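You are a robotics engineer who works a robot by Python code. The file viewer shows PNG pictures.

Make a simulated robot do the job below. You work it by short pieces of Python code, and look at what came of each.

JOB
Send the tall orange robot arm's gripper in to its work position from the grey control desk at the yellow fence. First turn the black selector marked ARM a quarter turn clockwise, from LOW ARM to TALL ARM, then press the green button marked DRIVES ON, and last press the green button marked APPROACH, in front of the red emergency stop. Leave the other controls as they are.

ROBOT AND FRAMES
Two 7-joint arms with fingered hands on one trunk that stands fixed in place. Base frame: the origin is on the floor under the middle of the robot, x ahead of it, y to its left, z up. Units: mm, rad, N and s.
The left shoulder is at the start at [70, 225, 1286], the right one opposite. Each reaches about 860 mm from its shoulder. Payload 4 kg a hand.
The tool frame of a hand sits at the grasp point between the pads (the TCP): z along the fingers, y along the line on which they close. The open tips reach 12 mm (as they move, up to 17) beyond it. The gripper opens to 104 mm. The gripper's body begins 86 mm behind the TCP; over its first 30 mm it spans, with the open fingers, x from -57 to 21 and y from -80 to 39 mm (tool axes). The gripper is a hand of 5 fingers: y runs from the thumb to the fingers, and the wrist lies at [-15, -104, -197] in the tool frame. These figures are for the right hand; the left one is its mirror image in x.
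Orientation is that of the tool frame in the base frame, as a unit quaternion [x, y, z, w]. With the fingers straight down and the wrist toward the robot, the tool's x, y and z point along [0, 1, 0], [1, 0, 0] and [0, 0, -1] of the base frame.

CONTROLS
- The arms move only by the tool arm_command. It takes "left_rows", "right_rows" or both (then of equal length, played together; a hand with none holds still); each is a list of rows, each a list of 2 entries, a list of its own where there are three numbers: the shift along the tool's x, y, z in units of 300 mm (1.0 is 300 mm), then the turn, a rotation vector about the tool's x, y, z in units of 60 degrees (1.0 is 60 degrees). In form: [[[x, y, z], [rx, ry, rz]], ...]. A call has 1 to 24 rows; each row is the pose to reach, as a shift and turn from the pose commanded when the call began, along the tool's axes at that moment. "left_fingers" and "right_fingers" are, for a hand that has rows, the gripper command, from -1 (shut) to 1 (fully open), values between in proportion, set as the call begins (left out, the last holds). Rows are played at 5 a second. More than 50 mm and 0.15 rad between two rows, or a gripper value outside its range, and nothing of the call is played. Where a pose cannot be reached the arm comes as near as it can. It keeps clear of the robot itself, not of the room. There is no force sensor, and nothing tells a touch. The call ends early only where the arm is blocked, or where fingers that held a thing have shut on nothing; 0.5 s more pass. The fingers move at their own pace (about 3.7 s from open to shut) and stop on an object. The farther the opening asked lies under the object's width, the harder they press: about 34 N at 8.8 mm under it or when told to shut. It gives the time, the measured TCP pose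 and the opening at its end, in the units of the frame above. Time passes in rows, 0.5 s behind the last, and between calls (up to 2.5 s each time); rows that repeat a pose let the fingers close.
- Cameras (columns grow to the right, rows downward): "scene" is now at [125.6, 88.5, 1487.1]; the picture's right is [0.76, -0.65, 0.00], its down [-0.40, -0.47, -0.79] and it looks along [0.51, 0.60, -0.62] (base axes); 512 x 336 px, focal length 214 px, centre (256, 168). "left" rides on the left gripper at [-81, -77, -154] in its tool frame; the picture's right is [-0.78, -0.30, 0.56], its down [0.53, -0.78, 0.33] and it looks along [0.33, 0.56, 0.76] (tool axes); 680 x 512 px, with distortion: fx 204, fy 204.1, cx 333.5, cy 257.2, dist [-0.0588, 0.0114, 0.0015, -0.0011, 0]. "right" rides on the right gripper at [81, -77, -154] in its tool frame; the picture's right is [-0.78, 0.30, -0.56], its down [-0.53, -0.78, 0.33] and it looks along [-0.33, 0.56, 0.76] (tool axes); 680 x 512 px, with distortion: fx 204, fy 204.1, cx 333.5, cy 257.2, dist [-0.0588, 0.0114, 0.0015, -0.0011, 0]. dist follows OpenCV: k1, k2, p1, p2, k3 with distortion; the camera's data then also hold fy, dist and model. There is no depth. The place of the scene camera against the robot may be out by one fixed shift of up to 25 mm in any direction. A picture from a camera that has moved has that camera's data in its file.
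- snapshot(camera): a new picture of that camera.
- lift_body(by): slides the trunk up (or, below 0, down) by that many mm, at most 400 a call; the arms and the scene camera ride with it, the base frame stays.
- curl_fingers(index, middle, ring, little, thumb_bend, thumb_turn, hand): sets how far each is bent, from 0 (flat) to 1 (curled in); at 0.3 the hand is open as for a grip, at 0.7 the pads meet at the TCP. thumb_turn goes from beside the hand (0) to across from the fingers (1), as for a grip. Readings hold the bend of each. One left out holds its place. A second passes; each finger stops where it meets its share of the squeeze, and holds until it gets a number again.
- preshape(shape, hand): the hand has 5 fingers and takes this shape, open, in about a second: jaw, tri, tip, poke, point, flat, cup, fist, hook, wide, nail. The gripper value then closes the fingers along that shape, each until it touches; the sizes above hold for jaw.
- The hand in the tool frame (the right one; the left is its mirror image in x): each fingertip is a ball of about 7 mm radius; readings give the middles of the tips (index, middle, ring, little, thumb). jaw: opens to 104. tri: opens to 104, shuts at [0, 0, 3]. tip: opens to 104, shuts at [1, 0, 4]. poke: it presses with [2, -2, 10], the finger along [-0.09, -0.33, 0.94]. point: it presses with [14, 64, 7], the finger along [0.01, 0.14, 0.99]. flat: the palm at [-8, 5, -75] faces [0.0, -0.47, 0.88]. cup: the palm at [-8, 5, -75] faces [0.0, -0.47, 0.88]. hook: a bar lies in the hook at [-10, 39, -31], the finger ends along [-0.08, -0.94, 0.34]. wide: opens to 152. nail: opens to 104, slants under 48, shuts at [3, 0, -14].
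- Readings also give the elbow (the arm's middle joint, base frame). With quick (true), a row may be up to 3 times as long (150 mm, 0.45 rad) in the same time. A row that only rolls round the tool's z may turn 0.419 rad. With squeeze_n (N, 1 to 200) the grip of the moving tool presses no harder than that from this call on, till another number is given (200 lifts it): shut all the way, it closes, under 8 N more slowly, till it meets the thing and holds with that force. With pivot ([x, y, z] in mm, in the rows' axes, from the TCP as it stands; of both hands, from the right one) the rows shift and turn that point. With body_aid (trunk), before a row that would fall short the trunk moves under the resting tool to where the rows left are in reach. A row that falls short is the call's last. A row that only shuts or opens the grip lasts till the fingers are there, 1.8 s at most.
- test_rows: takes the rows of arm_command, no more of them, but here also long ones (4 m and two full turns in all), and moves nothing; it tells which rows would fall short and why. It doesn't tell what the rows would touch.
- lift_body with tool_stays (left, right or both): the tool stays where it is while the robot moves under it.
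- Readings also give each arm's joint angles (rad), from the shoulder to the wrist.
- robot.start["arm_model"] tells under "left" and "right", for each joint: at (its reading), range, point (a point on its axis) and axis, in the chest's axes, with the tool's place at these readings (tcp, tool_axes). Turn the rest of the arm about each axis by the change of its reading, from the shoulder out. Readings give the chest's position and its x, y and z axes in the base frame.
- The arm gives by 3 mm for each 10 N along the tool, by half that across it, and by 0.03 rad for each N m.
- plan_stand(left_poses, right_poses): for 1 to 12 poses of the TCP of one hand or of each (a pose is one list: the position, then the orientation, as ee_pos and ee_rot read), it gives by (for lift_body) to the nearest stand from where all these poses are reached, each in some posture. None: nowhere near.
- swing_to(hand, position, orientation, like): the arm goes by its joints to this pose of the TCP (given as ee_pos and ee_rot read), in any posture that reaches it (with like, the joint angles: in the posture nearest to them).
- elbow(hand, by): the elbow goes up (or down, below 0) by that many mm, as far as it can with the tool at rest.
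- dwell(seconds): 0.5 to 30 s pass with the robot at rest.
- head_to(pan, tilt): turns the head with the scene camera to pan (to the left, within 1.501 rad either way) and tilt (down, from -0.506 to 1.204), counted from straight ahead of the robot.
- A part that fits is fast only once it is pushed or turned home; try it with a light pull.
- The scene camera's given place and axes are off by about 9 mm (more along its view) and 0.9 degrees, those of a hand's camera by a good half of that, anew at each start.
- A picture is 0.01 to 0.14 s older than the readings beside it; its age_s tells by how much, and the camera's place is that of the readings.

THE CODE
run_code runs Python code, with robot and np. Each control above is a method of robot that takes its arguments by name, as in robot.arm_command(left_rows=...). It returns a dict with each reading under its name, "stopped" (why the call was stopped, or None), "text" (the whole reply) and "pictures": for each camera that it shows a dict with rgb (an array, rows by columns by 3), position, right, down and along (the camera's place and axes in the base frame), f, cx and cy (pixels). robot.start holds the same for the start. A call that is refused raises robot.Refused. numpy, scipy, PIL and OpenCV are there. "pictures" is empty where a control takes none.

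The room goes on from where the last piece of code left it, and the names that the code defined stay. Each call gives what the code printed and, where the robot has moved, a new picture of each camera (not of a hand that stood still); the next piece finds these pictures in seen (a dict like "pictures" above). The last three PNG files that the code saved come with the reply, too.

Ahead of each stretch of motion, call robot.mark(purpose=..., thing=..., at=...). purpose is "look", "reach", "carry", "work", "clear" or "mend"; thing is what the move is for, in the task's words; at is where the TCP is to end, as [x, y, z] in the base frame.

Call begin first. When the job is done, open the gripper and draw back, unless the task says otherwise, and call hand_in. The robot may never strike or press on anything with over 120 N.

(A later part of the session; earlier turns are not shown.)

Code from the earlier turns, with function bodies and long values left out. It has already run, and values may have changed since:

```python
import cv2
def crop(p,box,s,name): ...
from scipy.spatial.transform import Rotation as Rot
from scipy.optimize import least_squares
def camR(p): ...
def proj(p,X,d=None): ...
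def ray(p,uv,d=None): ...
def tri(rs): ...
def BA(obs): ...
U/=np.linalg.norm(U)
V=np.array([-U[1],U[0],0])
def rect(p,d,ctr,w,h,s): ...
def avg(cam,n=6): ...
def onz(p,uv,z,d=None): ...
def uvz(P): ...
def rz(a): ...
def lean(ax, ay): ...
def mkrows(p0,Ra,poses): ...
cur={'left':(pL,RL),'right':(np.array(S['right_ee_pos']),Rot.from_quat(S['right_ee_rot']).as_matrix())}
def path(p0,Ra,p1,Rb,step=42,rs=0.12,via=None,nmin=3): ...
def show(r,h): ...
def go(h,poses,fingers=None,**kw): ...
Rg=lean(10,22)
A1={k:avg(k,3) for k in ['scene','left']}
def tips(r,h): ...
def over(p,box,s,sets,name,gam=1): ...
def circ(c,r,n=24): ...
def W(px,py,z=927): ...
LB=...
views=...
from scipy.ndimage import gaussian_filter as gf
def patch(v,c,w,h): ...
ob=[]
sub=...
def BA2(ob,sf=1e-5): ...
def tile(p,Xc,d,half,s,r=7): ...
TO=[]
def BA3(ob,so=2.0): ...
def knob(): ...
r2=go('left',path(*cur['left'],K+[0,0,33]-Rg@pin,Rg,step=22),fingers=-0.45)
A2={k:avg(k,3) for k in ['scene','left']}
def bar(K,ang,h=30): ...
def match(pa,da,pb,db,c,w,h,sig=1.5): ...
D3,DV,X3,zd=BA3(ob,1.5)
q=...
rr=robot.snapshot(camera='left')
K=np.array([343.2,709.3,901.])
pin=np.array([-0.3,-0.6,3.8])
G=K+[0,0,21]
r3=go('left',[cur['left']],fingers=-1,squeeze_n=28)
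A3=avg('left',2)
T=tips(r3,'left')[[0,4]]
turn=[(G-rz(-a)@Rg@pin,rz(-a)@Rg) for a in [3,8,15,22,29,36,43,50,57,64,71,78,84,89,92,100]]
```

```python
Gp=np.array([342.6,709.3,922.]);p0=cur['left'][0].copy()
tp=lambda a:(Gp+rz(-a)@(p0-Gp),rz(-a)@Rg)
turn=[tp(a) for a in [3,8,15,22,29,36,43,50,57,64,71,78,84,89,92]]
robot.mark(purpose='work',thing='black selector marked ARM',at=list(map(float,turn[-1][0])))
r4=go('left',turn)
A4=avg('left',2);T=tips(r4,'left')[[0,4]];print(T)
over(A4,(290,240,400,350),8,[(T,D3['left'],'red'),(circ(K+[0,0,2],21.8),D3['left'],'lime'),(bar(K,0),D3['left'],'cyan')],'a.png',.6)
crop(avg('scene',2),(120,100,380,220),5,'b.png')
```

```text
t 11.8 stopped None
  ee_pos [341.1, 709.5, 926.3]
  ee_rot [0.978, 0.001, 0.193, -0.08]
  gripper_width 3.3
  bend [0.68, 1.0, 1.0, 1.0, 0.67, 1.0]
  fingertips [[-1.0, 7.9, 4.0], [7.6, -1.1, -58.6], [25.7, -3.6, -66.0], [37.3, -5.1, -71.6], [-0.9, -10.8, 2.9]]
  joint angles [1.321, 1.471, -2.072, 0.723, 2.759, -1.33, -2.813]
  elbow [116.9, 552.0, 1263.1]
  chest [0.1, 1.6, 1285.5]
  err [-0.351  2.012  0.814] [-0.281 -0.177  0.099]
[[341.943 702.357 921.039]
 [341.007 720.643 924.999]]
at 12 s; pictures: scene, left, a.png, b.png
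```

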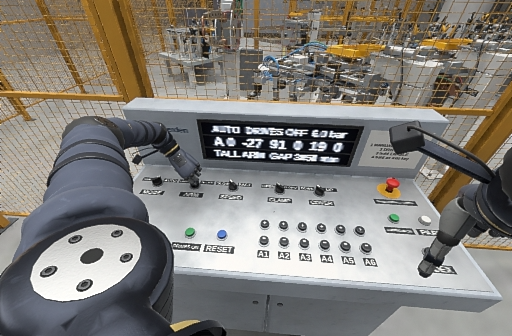

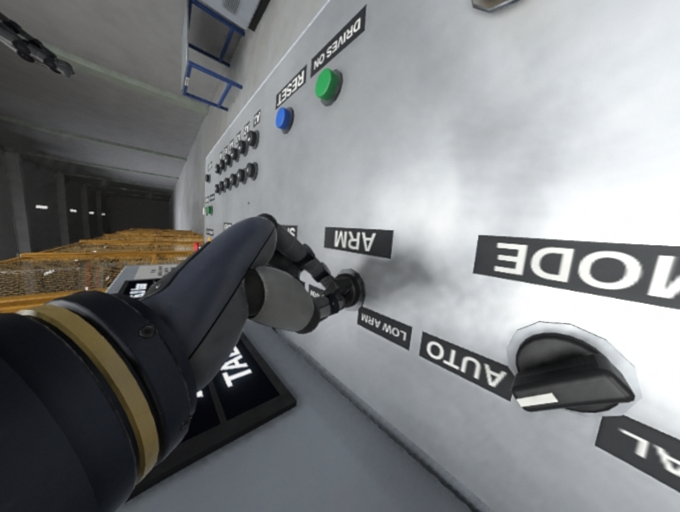

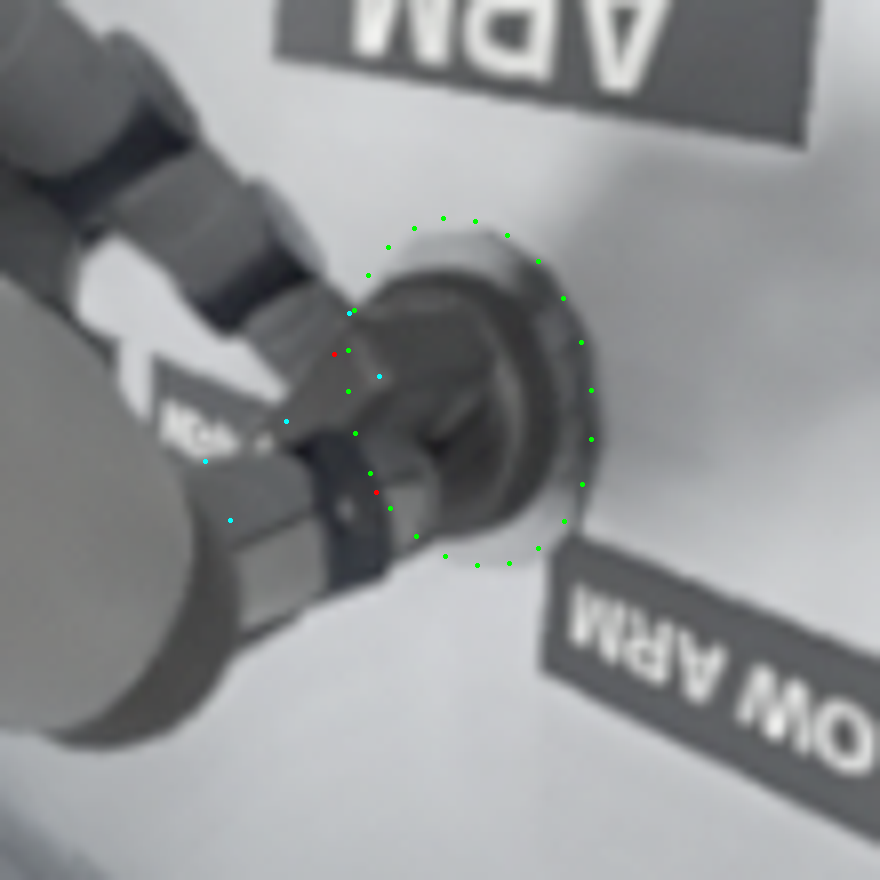

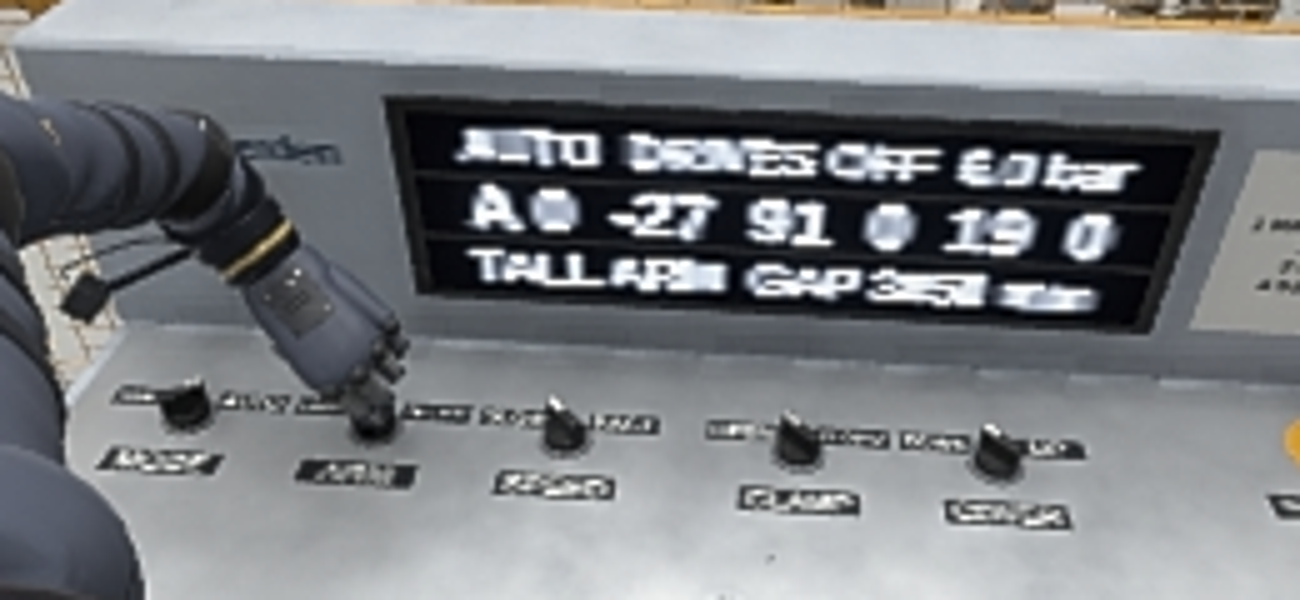

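```python
DRV=X3['DRV'].copy();APP=X3['APP'].copy()
print(onz(A4,(325,84),DRV[2],D3['left']),DRV)
for yaw in (-60,-40,-20):
    Rp=rz(yaw)@lean(-8,0)
    print(yaw,Rp@[.09,-.33,.94],robot.test_rows(left_rows=mkrows(*cur['left'],[(cur['left'][0]+[0,0,50],cur['left'][1]),(DRV+[0,0,70],Rp),(DRV,Rp)]))['text'])
for yaw,ax in [(25,-10),(25,-20),(25,-30),(25,-40)]:
    Rq=rz(yaw)@lean(ax,0)
    print('R',yaw,ax,Rq@[-.09,-.33,.94],robot.test_rows(right_rows=mkrows(*cur['right'],[(APP+[0,0,60],Rq),(APP,Rq)]))['text'])
    print(robot.plan_stand(right_poses=[list(map(float,np.r_[APP+[0,0,h],Rot.from_matrix(Rq).as_quat()])) for h in (0,60)])['text'])
for yaw,ax in [(-10,-10),(-10,-20)]:
    Rq=rz(yaw)@lean(ax,0)
    print('L',yaw,ax,robot.test_rows(left_rows=mkrows(*cur['left'],[(DRV+[0,0,70],Rp),(APP+[0,0,60],Rq),(APP,Rq)]))['text'])
```

```text
[227.684 523.868 912.107] [227.798 522.302 912.107]
-60 [-0.02   0.215 -0.977] every row is in reach
left fingertips at the last pose, as now bent (base frame): [[231.0, 515.0, 910.0], [230.0, 536.0, 971.0], [243.0, 547.0, 977.0], [253.0, 554.0, 982.0], [222.0, 532.0, 908.0]]
-40 [-0.092  0.195 -0.977] every row is in reach
left fingertips at the last pose, as now bent (base frame): [[234.0, 517.0, 910.0], [226.0, 536.0, 971.0], [234.0, 551.0, 977.0], [241.0, 561.0, 982.0], [219.0, 529.0, 908.0]]
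-20 [-0.153  0.152 -0.977] every row is in reach
left fingertips at the last pose, as now bent (base frame): [[236.0, 519.0, 910.0], [221.0, 534.0, 971.0], [224.0, 551.0, 977.0], [227.0, 563.0, 982.0], [218.0, 526.0, 908.0]]
R 25 -10 [-0.109 -0.15  -0.983] right hand would fall short: row 1, 2 (row 1: the arm is stretched; short by 30.0 mm and 0.035 rad; no clear posture reaches the last pose from here; with body_aid the robot looks for a place from which the rows are in reach)
right fingertips at the last pose, as now bent (base frame): [[822.0, 166.0, 919.0], [830.0, 151.0, 918.0], [837.0, 136.0, 922.0], [838.0, 120.0, 940.0], [720.0, 112.0, 899.0]]
by: None
R 25 -20 [ 0.048 -0.077 -0.996] right hand would fall short: row 1, 2 (row 1: the arm is stretched; short by 4.0 mm and 0.0 rad; the last pose is in reach with the trunk moved by -100.0 mm; with body_aid the robot looks for a place from which the rows are in reach)
right fingertips at the last pose, as now bent (base frame): [[820.0, 165.0, 929.0], [829.0, 151.0, 928.0], [834.0, 135.0, 932.0], [833.0, 117.0, 949.0], [723.0, 113.0, 890.0]]
by: None
R 25 -30 [ 0.205 -0.004 -0.979] right hand would fall short: row 2 (row 2: the arm is stretched; short by 31.0 mm and 0.0 rad; the last pose is in reach with the trunk moved by -50.0 mm; with body_aid the robot looks for a place from which the rows are in reach)
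right fingertips at the last pose, as now bent (base frame): [[817.0, 164.0, 938.0], [825.0, 149.0, 938.0], [831.0, 133.0, 941.0], [827.0, 114.0, 957.0], [727.0, 115.0, 880.0]]
by: -200.0
R 25 -40 [ 0.357  0.067 -0.932] right hand would fall short: row 1, 2 (row 1: joint 3, 5 at its end (1 is at the shoulder); short by 80.0 mm and 0.157 rad; the last pose is in reach with the trunk moved by -50.0 mm; with body_aid the robot looks for a place from which the rows are in reach)
right fingertips at the last pose, as now bent (base frame): [[812.0, 162.0, 947.0], [820.0, 147.0, 947.0], [825.0, 130.0, 950.0], [819.0, 111.0, 963.0], [733.0, 118.0, 872.0]]
by: -200.0
L -10 -10 every row is in reach
left fingertips at the last pose, as now bent (base frame): [[783.0, 135.0, 910.0], [764.0, 148.0, 970.0], [764.0, 165.0, 977.0], [764.0, 177.0, 981.0], [764.0, 139.0, 907.0]]
L -10 -20 every row is in reach
left fingertips at the last pose, as now bent (base frame): [[783.0, 135.0, 911.0], [754.0, 150.0, 967.0], [753.0, 167.0, 973.0], [752.0, 179.0, 977.0], [765.0, 138.0, 906.0]]
at 12 s; pictures: scene
```

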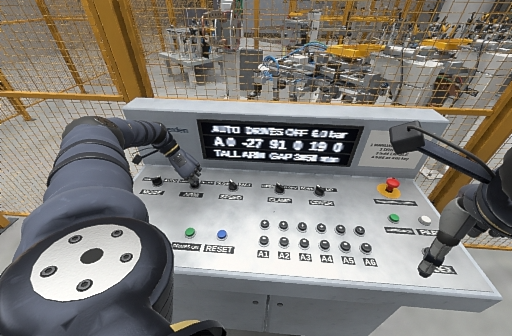

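```python
robot.mark(purpose='clear',thing='black selector marked ARM',at=list(map(float,cur['left'][0])))
r=go('left',[cur['left']],fingers=-0.45)
Rp=rz(-35)@lean(-10,0);pk=np.array([-2,-2,10.])
robot.mark(purpose='reach',thing='green button marked DRIVES ON',at=list(map(float,DRV+[0,0,35]-Rp@pk)))
p0,Ra=cur['left'];up=[(p0+[0,0,h],Ra) for h in (9,26)]
pe=DRV+[0,0,35]-Rp@pk
r=go('left',up+path(*up[-1],pe,Rp,via=[p0+[-10,-10,90],pe+[0,0,50]],rs=.135))
r5=robot.preshape(shape='poke',hand='left');show(r5,'left')
A5={k:avg(k,2) for k in ('left','scene')};T=tips(r5,'left');print(T)
over(A5['left'],(270,220,430,360),7,[(T[:1],D3['left'],'red'),(np.r_[[DRV],circ(DRV,14)],D3['left'],'cyan')],'a.png',.7)
crop(A5['scene'],(120,100,380,260),5,'b.png')
```

```text
t 13.4 stopped None
  ee_pos [340.9, 707.2, 926.5]
  ee_rot [0.979, 0.0, 0.189, -0.08]
  gripper_width 31.0
  bend [0.58, 0.94, 0.96, 0.97, 0.58, 1.0]
  fingertips [[0.5, 23.4, 3.9], [8.0, -3.5, -48.7], [24.9, -6.0, -55.7], [35.8, -8.3, -62.5], [0.2, -22.6, 4.0]]
  joint angles [1.326, 1.475, -2.068, 0.731, 2.744, -1.326, -2.801]
  elbow [115.2, 551.8, 1261.2]
  chest [1.0, 0.5, 1285.4]
  err [-0.551 -0.288  1.014] [-0.268  0.303  0.024]
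t 16.3 stopped None
  ee_pos [230.1, 523.4, 957.3]
  ee_rot [0.884, 0.46, 0.039, 0.077]
  gripper_width 31.0
  bend [0.58, 0.93, 0.95, 0.96, 0.58, 1.0]
  fingertips [[0.5, 23.4, 3.9], [8.1, -3.9, -47.4], [25.2, -6.6, -55.4], [36.2, -8.9, -61.6], [0.2, -22.6, 4.0]]
  joint angles [1.452, 2.211, -2.025, 1.833, 2.515, -0.794, -1.651]
  elbow [-112.1, 498.2, 1298.1]
  chest [-0.2, 0.8, 1284.4]
  err [ 0.964 -0.407 -0.002] [-0.031  0.144 -0.028]
t 17.9 stopped None
  ee_pos [228.7, 524.0, 958.8]
  ee_rot [0.884, 0.46, 0.04, 0.076]
  gripper_width 0.0
  bend [0.71, 0.9, 0.91, 0.92, 1.0, 0.94]
  fingertips [[-1.9, 1.7, 3.3], [9.1, -3.4, -41.7], [25.6, -7.5, -48.8], [37.7, -8.1, -55.2], [-11.3, 1.5, -39.5]]
  joint angles [1.45, 2.213, -2.025, 1.834, 2.515, -0.794, -1.653]
  elbow [-112.1, 498.2, 1298.1]
  chest [-0.3, 0.7, 1284.6]
[[ 229.445  521.161  955.838]
 [ 225.316  537.442  999.311]
 [ 230.477  553.967 1005.618]
 [ 236.036  564.84  1011.83 ]
 [ 217.874  517.749  997.965]]
at 18 s; pictures: scene, left, a.png, b.png
```

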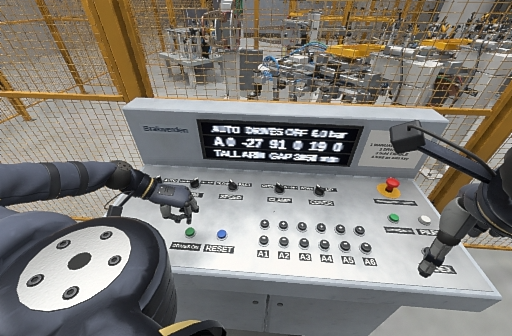

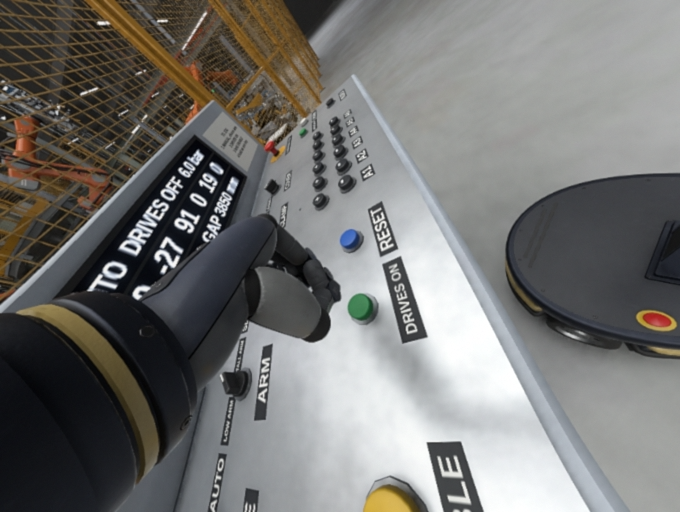

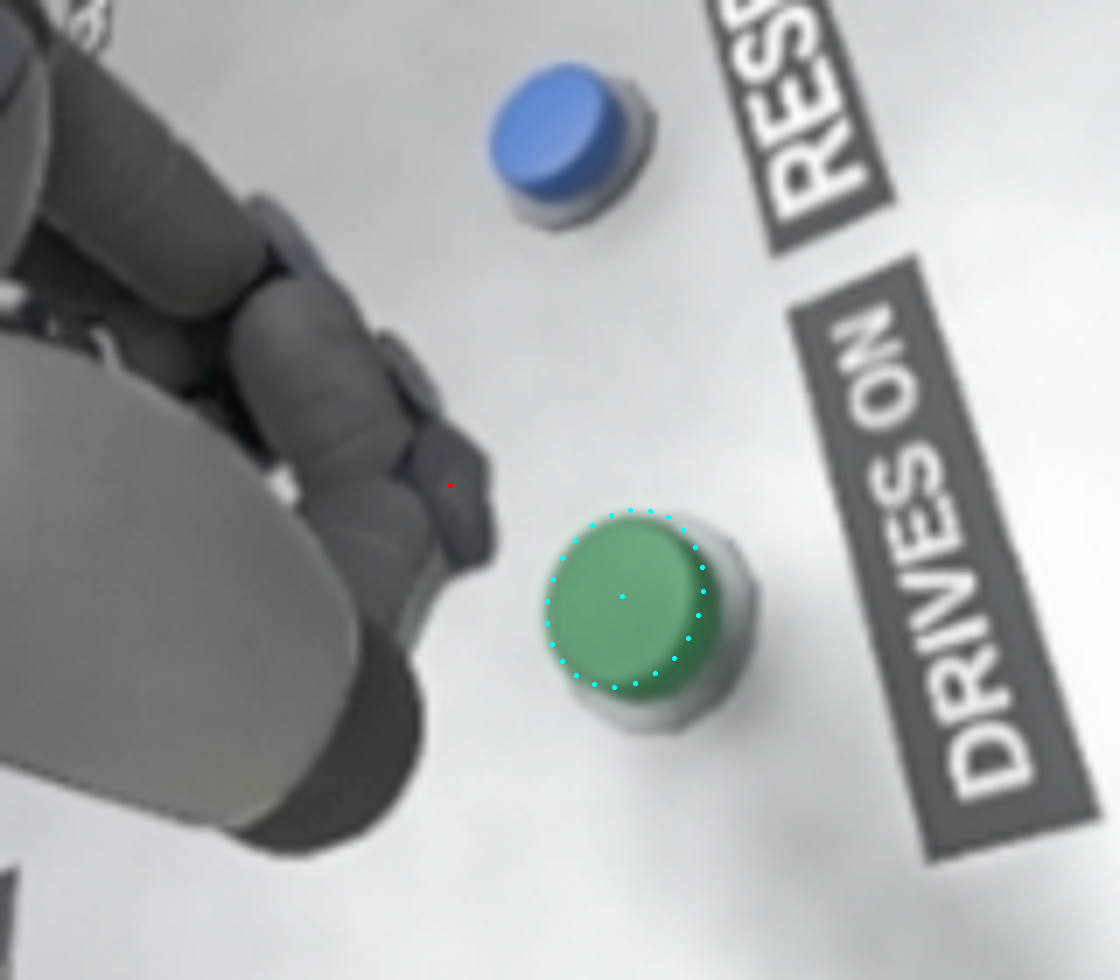

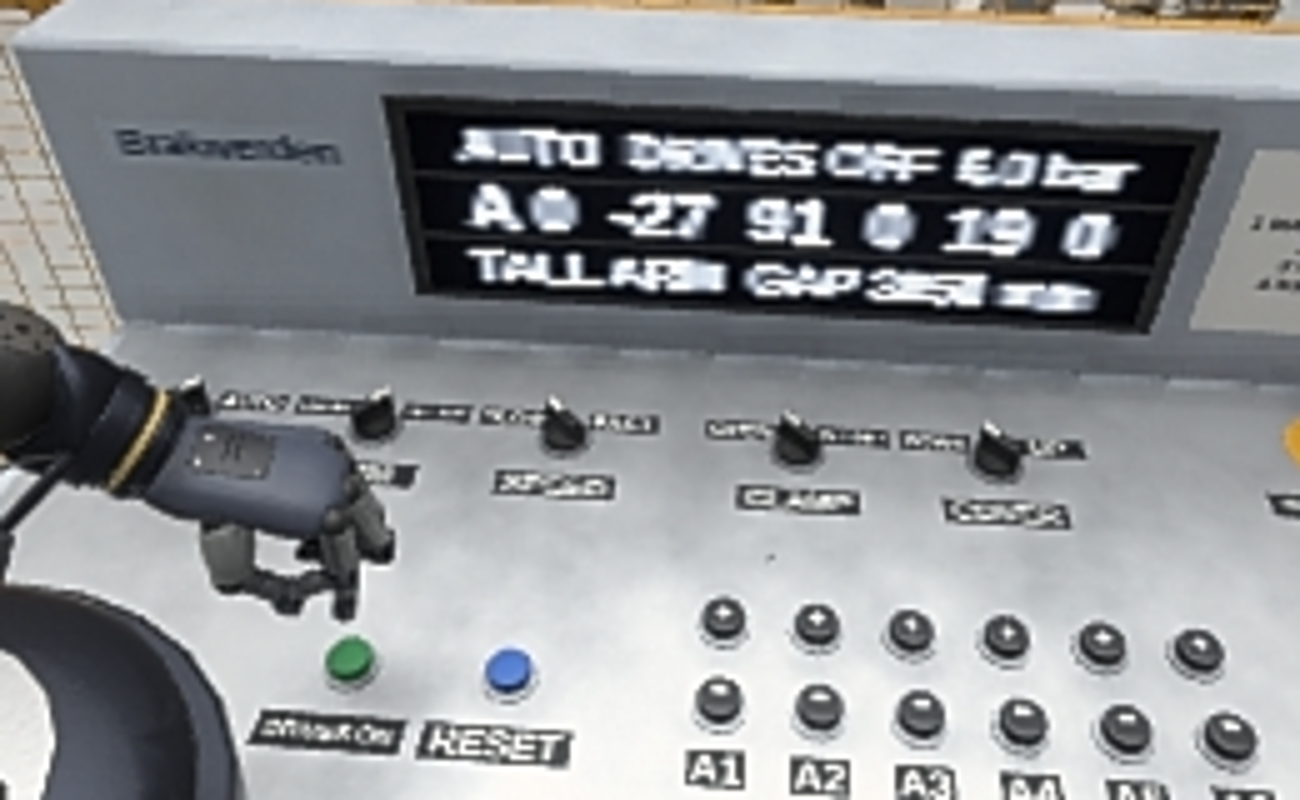

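```python
ball=np.array([-1.9,1.7,3.3])
at=lambda B,h,R:(B+[0,0,7+h]-R@ball,R)
robot.mark(purpose='work',thing='green button marked DRIVES ON',at=list(map(float,at(DRV,-8.5,Rp)[0])))
r6=go('left',[at(DRV,h,Rp) for h in (25,12,3,-3,-8.5)])
A6={k:avg(k,2) for k in ('left','scene')};T=tips(r6,'left');print(T[0])
over(A6['left'],(270,220,430,360),6,[(T[:1],D3['left'],'red'),(np.r_[[DRV],circ(DRV,14)],D3['left'],'cyan')],'a.png',.7)
crop(A6['scene'],(120,100,380,260),5,'b.png')
```

```text
t 19.3 stopped None
  ee_pos [227.3, 525.7, 918.7]
  ee_rot [0.883, 0.46, 0.043, 0.079]
  gripper_width 0.0
  bend [0.71, 0.93, 0.95, 0.96, 1.0, 1.0]
  fingertips [[-3.0, -1.0, 2.3], [9.0, -3.4, -47.3], [25.1, -6.8, -55.2], [36.7, -9.0, -62.2], [-5.7, -3.4, -40.7]]
  joint angles [1.559, 2.171, -2.187, 1.759, 2.534, -0.759, -1.742]
  elbow [-104.9, 506.8, 1276.6]
  chest [0.0, -1.1, 1285.0]
  err [0.253 0.552 5.138] [-0.032 -0.371  0.051]
[225.117 523.575 916.248]
at 19 s; pictures: scene, left, a.png, b.png
```

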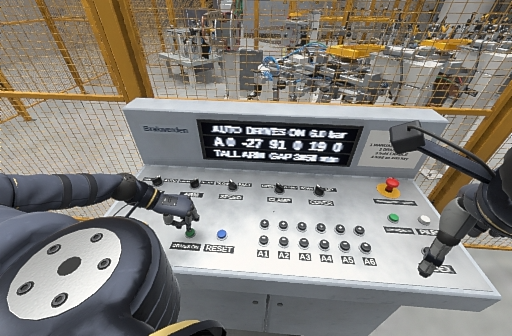

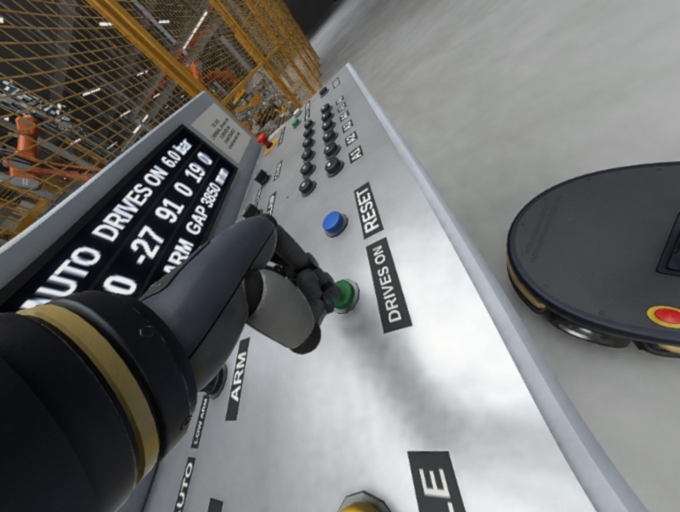

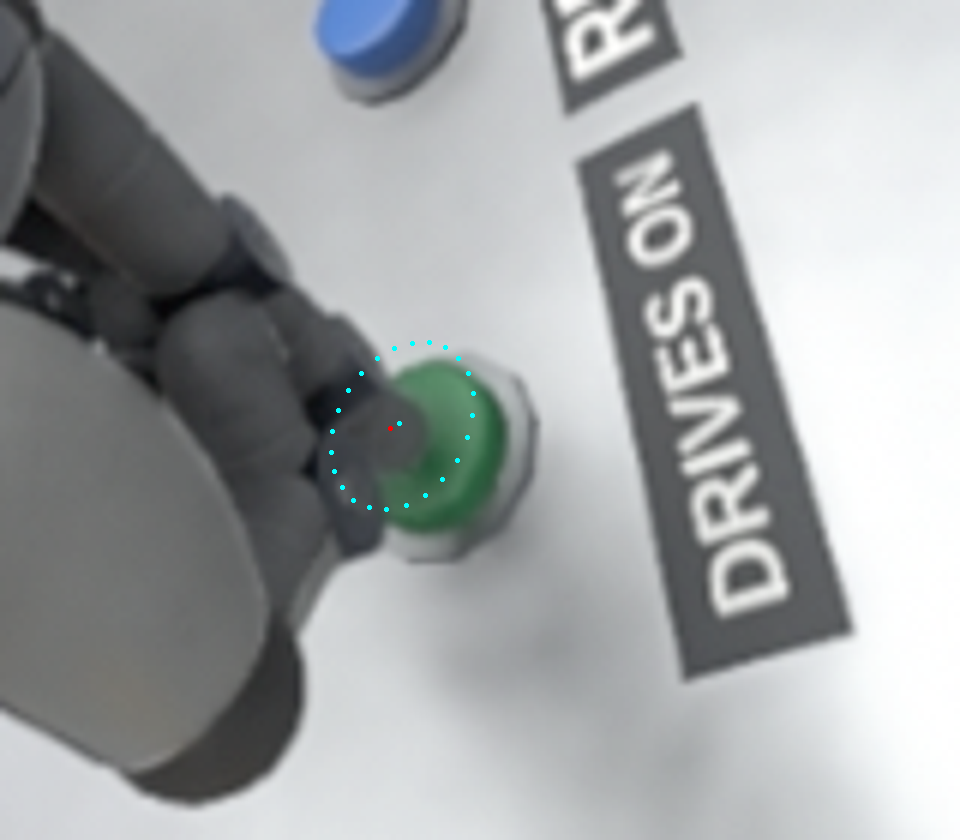

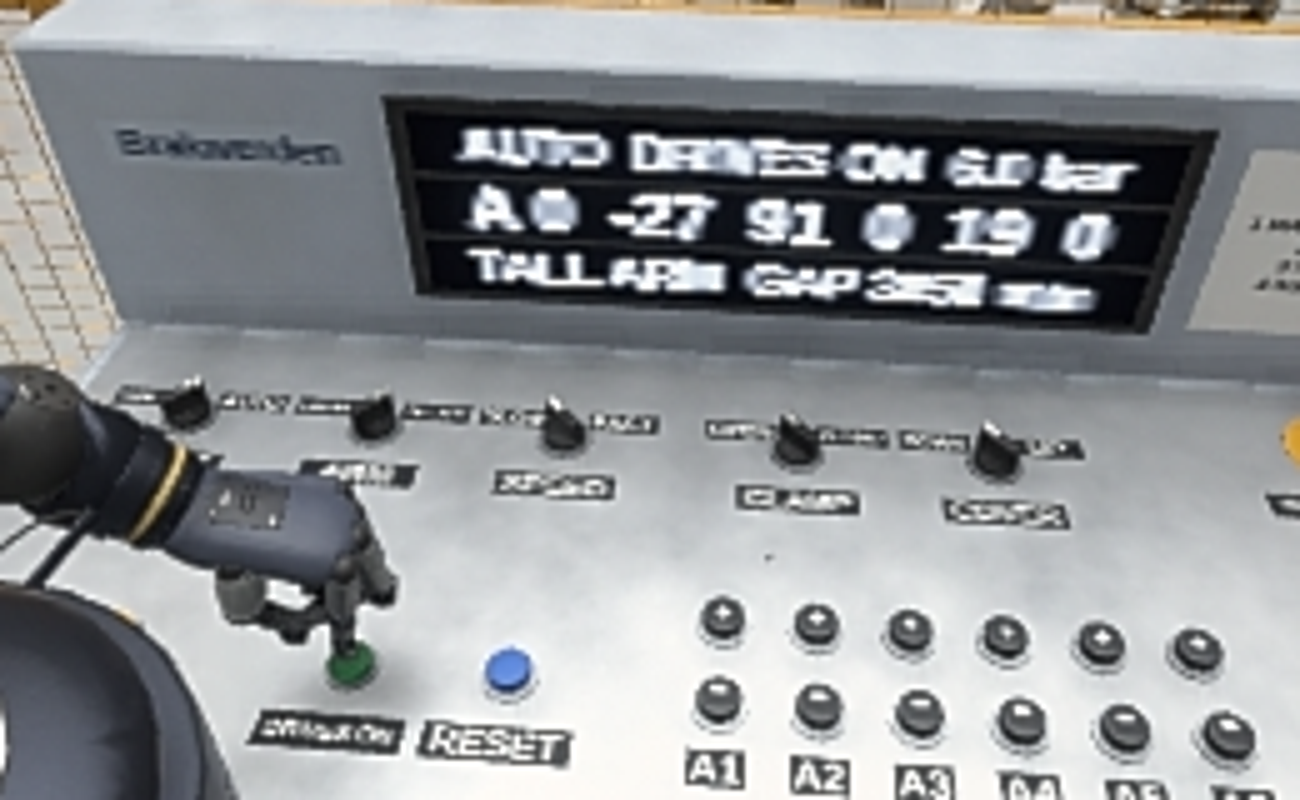

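```python
Rq=rz(-15)@lean(-15,0);ball=np.array([-2.4,0.5,3.0])
p0,Ra=cur['left'];up=[(p0+[0,0,h],Ra) for h in (12,34)]
pe=at(APP,35,Rq)[0]
ps=up+path(*up[-1],pe,Rq,via=[p0+[20,-10,130],pe+[-40,30,70]],step=46)
tr=robot.test_rows(left_rows=mkrows(*cur['left'],ps+[at(APP,-10,Rq)]))['text'];print(len(ps),tr)
if tr.startswith('every'):
    robot.mark(purpose='reach',thing='green button marked APPROACH',at=list(map(float,pe)))
    r7=go('left',ps)
    A7={k:avg(k,2) for k in ('left','scene','right')};T=tips(r7,'left');print(T[0])
    over(A7['left'],(250,190,450,380),6,[(T[:1],D3['left'],'red'),(np.r_[[APP],circ(APP,14)],D3['left'],'cyan')],'a.png',.7)
    over(A7['right'],(220,110,360,260),6,[(T[:1],D3['right'],'red'),([APP],D3['right'],'cyan')],'b.png',.7)
```

```text
20 every row is in reach
left fingertips at the last pose, as now bent (base frame): [[772.0, 138.0, 910.0], [761.0, 153.0, 957.0], [760.0, 170.0, 963.0], [760.0, 183.0, 970.0], [758.0, 139.0, 951.0]]
t 24.5 stopped None
  ee_pos [773.7, 140.0, 958.3]
  ee_rot [0.787, 0.603, 0.077, 0.104]
  gripper_width 0.0
  bend [0.71, 0.93, 0.95, 0.96, 1.0, 1.0]
  fingertips [[-2.9, 0.2, 2.1], [9.0, -3.4, -47.3], [25.1, -6.8, -55.2], [36.7, -9.0, -62.2], [-5.7, -3.4, -40.7]]
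  joint angles [1.068, 0.367, -1.072, 0.967, 0.735, -0.661, 0.372]
  elbow [350.1, 326.4, 1143.9]
  chest [0.7, 0.1, 1286.9]
  err [0.138 0.23  1.46 ] [-0.2    0.188 -0.113]
[773.649 137.001 956.334]
at 24 s; pictures: scene, left, a.png, b.png
```

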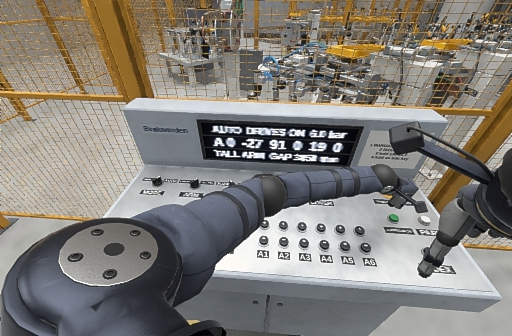

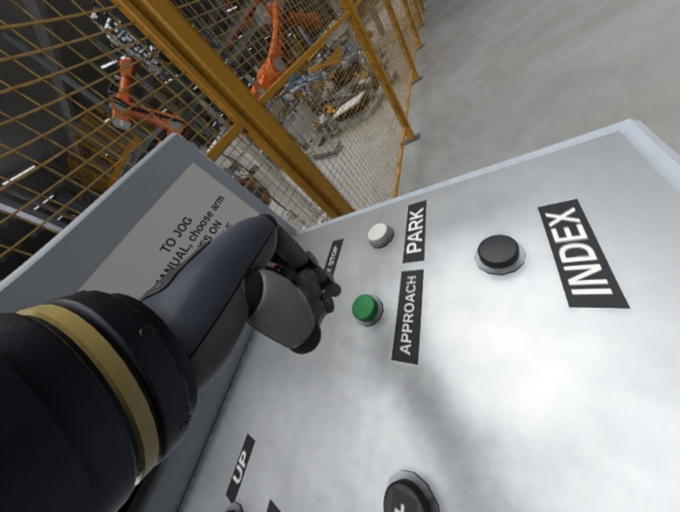

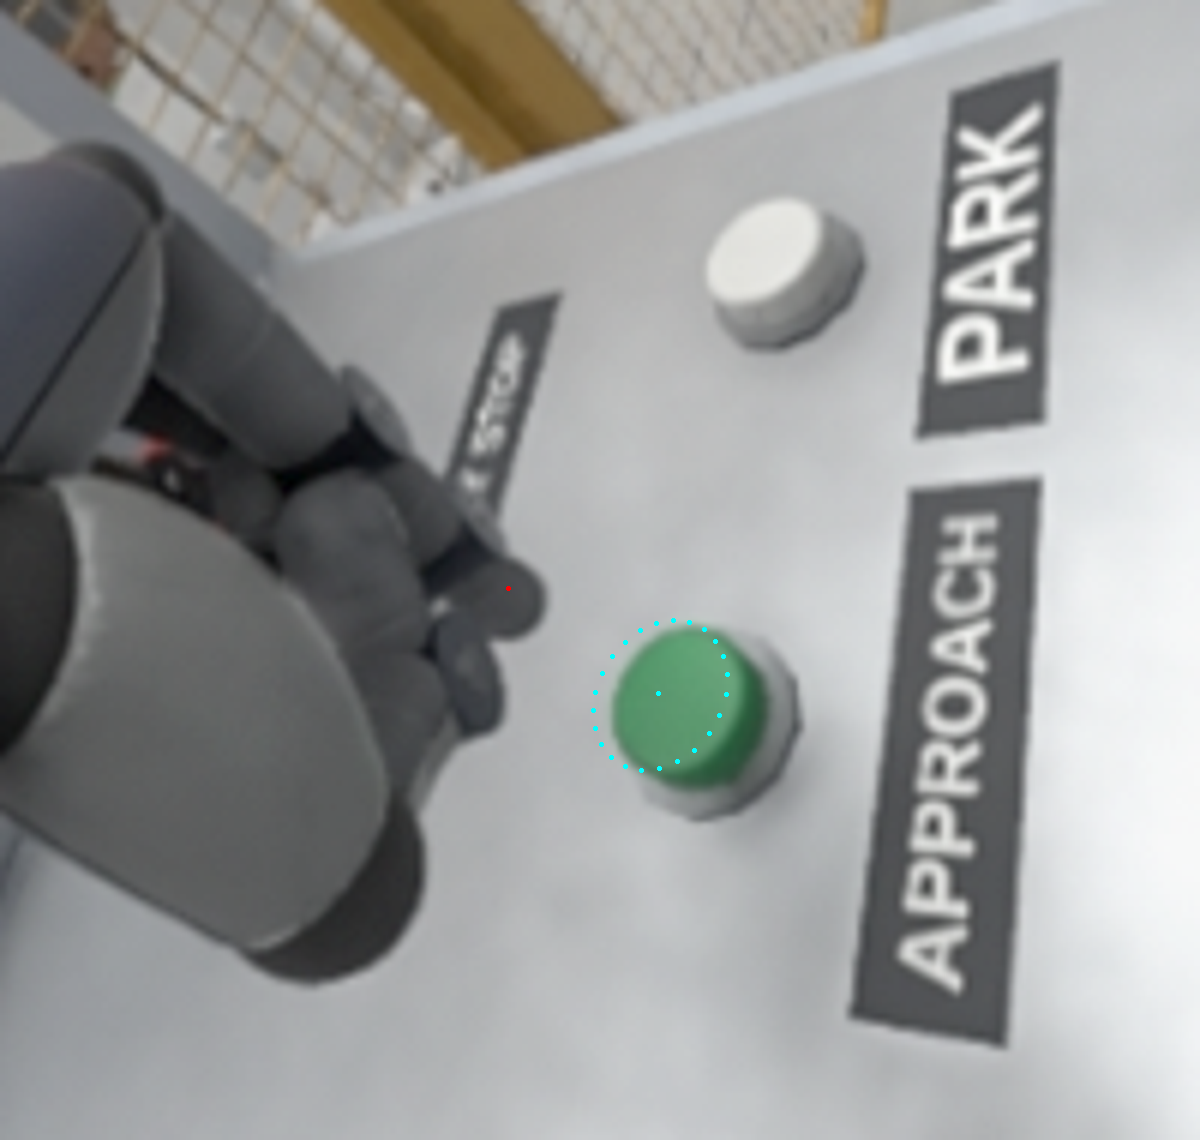

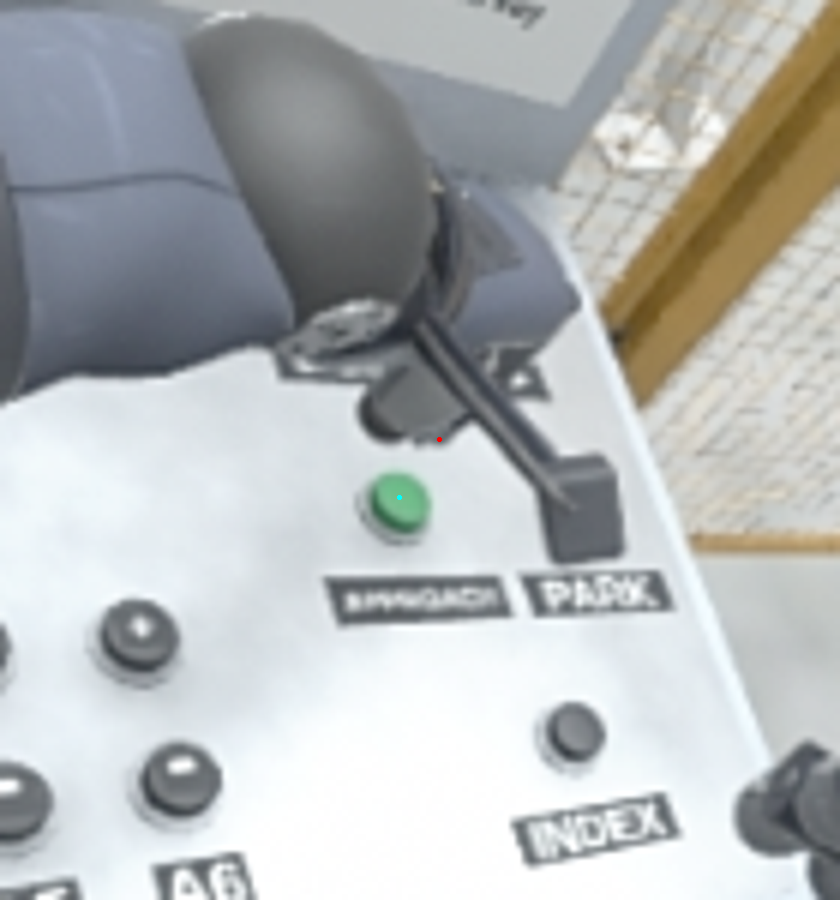

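```python
AP2=onz(A7['left'],np.array([250+679/6,190+700/6])-.5,912,D3['left']);print(AP2,APP)
AP2=.75*AP2+.25*APP
robot.mark(purpose='work',thing='green button marked APPROACH',at=list(map(float,at(AP2,-9.5,Rq)[0])))
r8=go('left',[at(AP2,h,Rq) for h in (25,12,3,-3.5,-9.5)])
A8={k:avg(k,1) for k in ('left','scene')};T=tips(r8,'left');print(T[0])
over(A8['left'],(270,220,430,360),6,[(T[:1],D3['left'],'red'),(np.r_[[AP2],circ(AP2,14)],D3['left'],'cyan')],'a.png',.7)
crop(A8['scene'],(180,100,400,200),5,'b.png')
```

```text
[770.132 134.644 912.   ] [774.157 137.125 912.071]
t 26.0 stopped None
  ee_pos [770.9, 137.6, 919.7]
  ee_rot [0.787, 0.602, 0.079, 0.109]
  gripper_width 0.0
  bend [0.71, 0.93, 0.95, 0.96, 1.0, 1.0]
  fingertips [[-2.3, -0.7, 2.5], [9.0, -3.4, -47.3], [25.1, -6.8, -55.2], [36.7, -9.0, -62.2], [-5.7, -3.4, -40.7]]
  joint angles [1.019, 0.325, -1.072, 0.876, 0.712, -0.564, 0.354]
  elbow [344.4, 312.0, 1127.9]
  chest [-0.4, 0.5, 1286.1]
  err [ 0.357 -0.308  7.414] [-0.503 -0.35  -0.225]
[770.284 135.366 917.12 ]
at 27 s; pictures: scene, left, a.png, b.png
```

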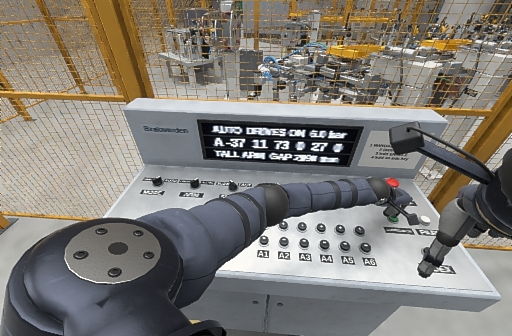

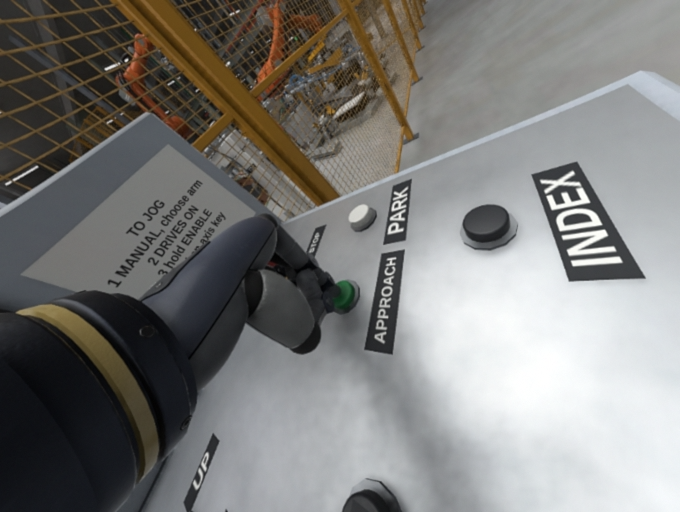

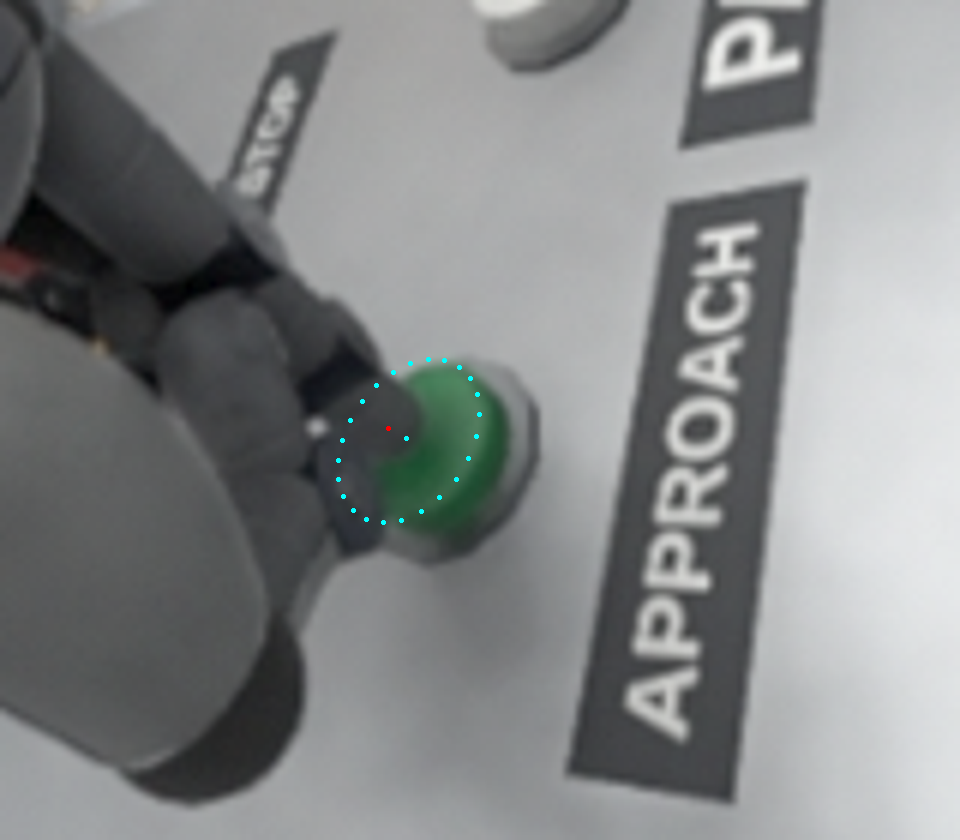

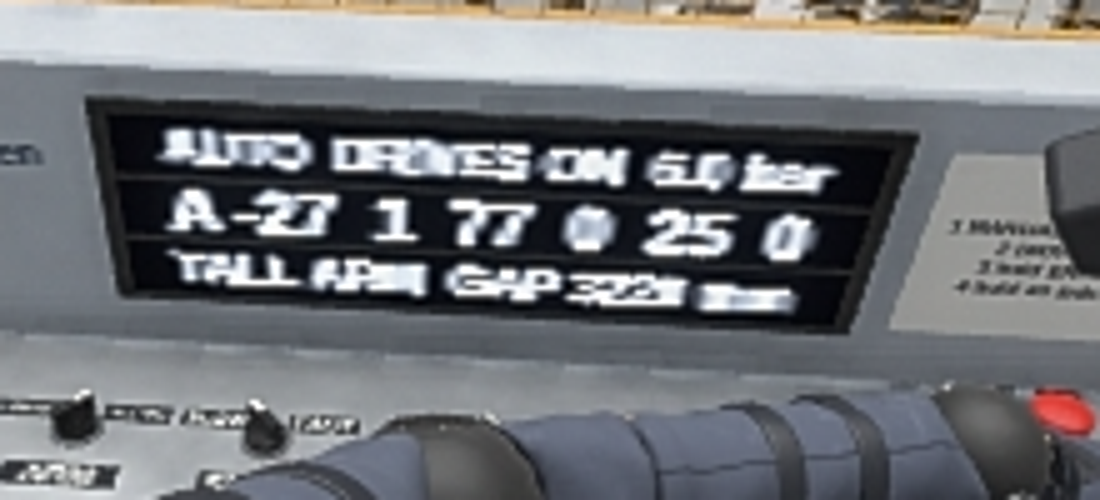

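```python
p0,Ra=cur['left'];up=[(p0+[0,0,h],Ra) for h in (13,36)]
pe=np.array([440,350,1110.])
ps=up+path(*up[-1],pe,Rq,via=[p0+[-40,30,140]],step=46)
tr=robot.test_rows(left_rows=mkrows(*cur['left'],ps))['text'];print(len(ps),tr)
if not tr.startswith('every'): ps=up
robot.mark(purpose='clear',thing='green button marked APPROACH',at=list(map(float,ps[-1][0])))
r9=go('left',ps,fingers=1)
if r9['left_gripper_width']<80 and len(ps)>2:
    r9=robot.preshape(shape='jaw',hand='left');show(r9,'left')
A9={k:avg(k,1) for k in ('left','scene','right')}
crop(A9['scene'],(120,100,512,320),4,'a.png');crop(A9['right'],(0,0,680,330),2,'b.png');crop(A9['left'],(0,0,500,400),3,'c.png')
```

```text
14 every row is in reach
left fingertips at the last pose, as now bent (base frame): [[442.0, 349.0, 1108.0], [427.0, 364.0, 1155.0], [427.0, 381.0, 1162.0], [426.0, 393.0, 1168.0], [426.0, 349.0, 1149.0]]
t 32.7 stopped None
  ee_pos [440.7, 351.1, 1111.3]
  ee_rot [0.787, 0.602, 0.078, 0.105]
  gripper_width 0.0
  bend [0.71, 0.93, 0.95, 0.96, 1.0, 1.0]
  fingertips [[-3.6, 0.3, 2.6], [9.0, -3.4, -47.3], [25.1, -6.8, -55.2], [36.7, -9.0, -62.2], [-5.7, -3.4, -40.7]]
  joint angles [0.759, 1.831, -0.918, 2.327, 1.127, -0.503, 0.62]
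  elbow [31.4, 548.9, 1343.1]
  chest [1.4, 0.3, 1286.2]
  err [0.7 1.1 1.3] [-0.212  0.017 -0.201]
t 33.6 stopped None
  ee_pos [442.3, 350.3, 1111.1]
  ee_rot [0.788, 0.602, 0.077, 0.104]
  gripper_width 94.5
  bend [0.32, 0.33, 0.35, 0.4, 0.35, 0.98]
  fingertips [[-4.0, 55.9, 3.8], [10.3, 55.6, 4.1], [28.5, 51.9, 2.2], [43.9, 48.2, -14.5], [-0.2, -56.3, 2.4]]
  joint angles [0.757, 1.829, -0.915, 2.325, 1.131, -0.506, 0.616]
  elbow [32.2, 544.3, 1343.1]
  chest [1.7, 0.3, 1286.2]
at 34 s; pictures: scene, left, a.png, b.png, c.png
```

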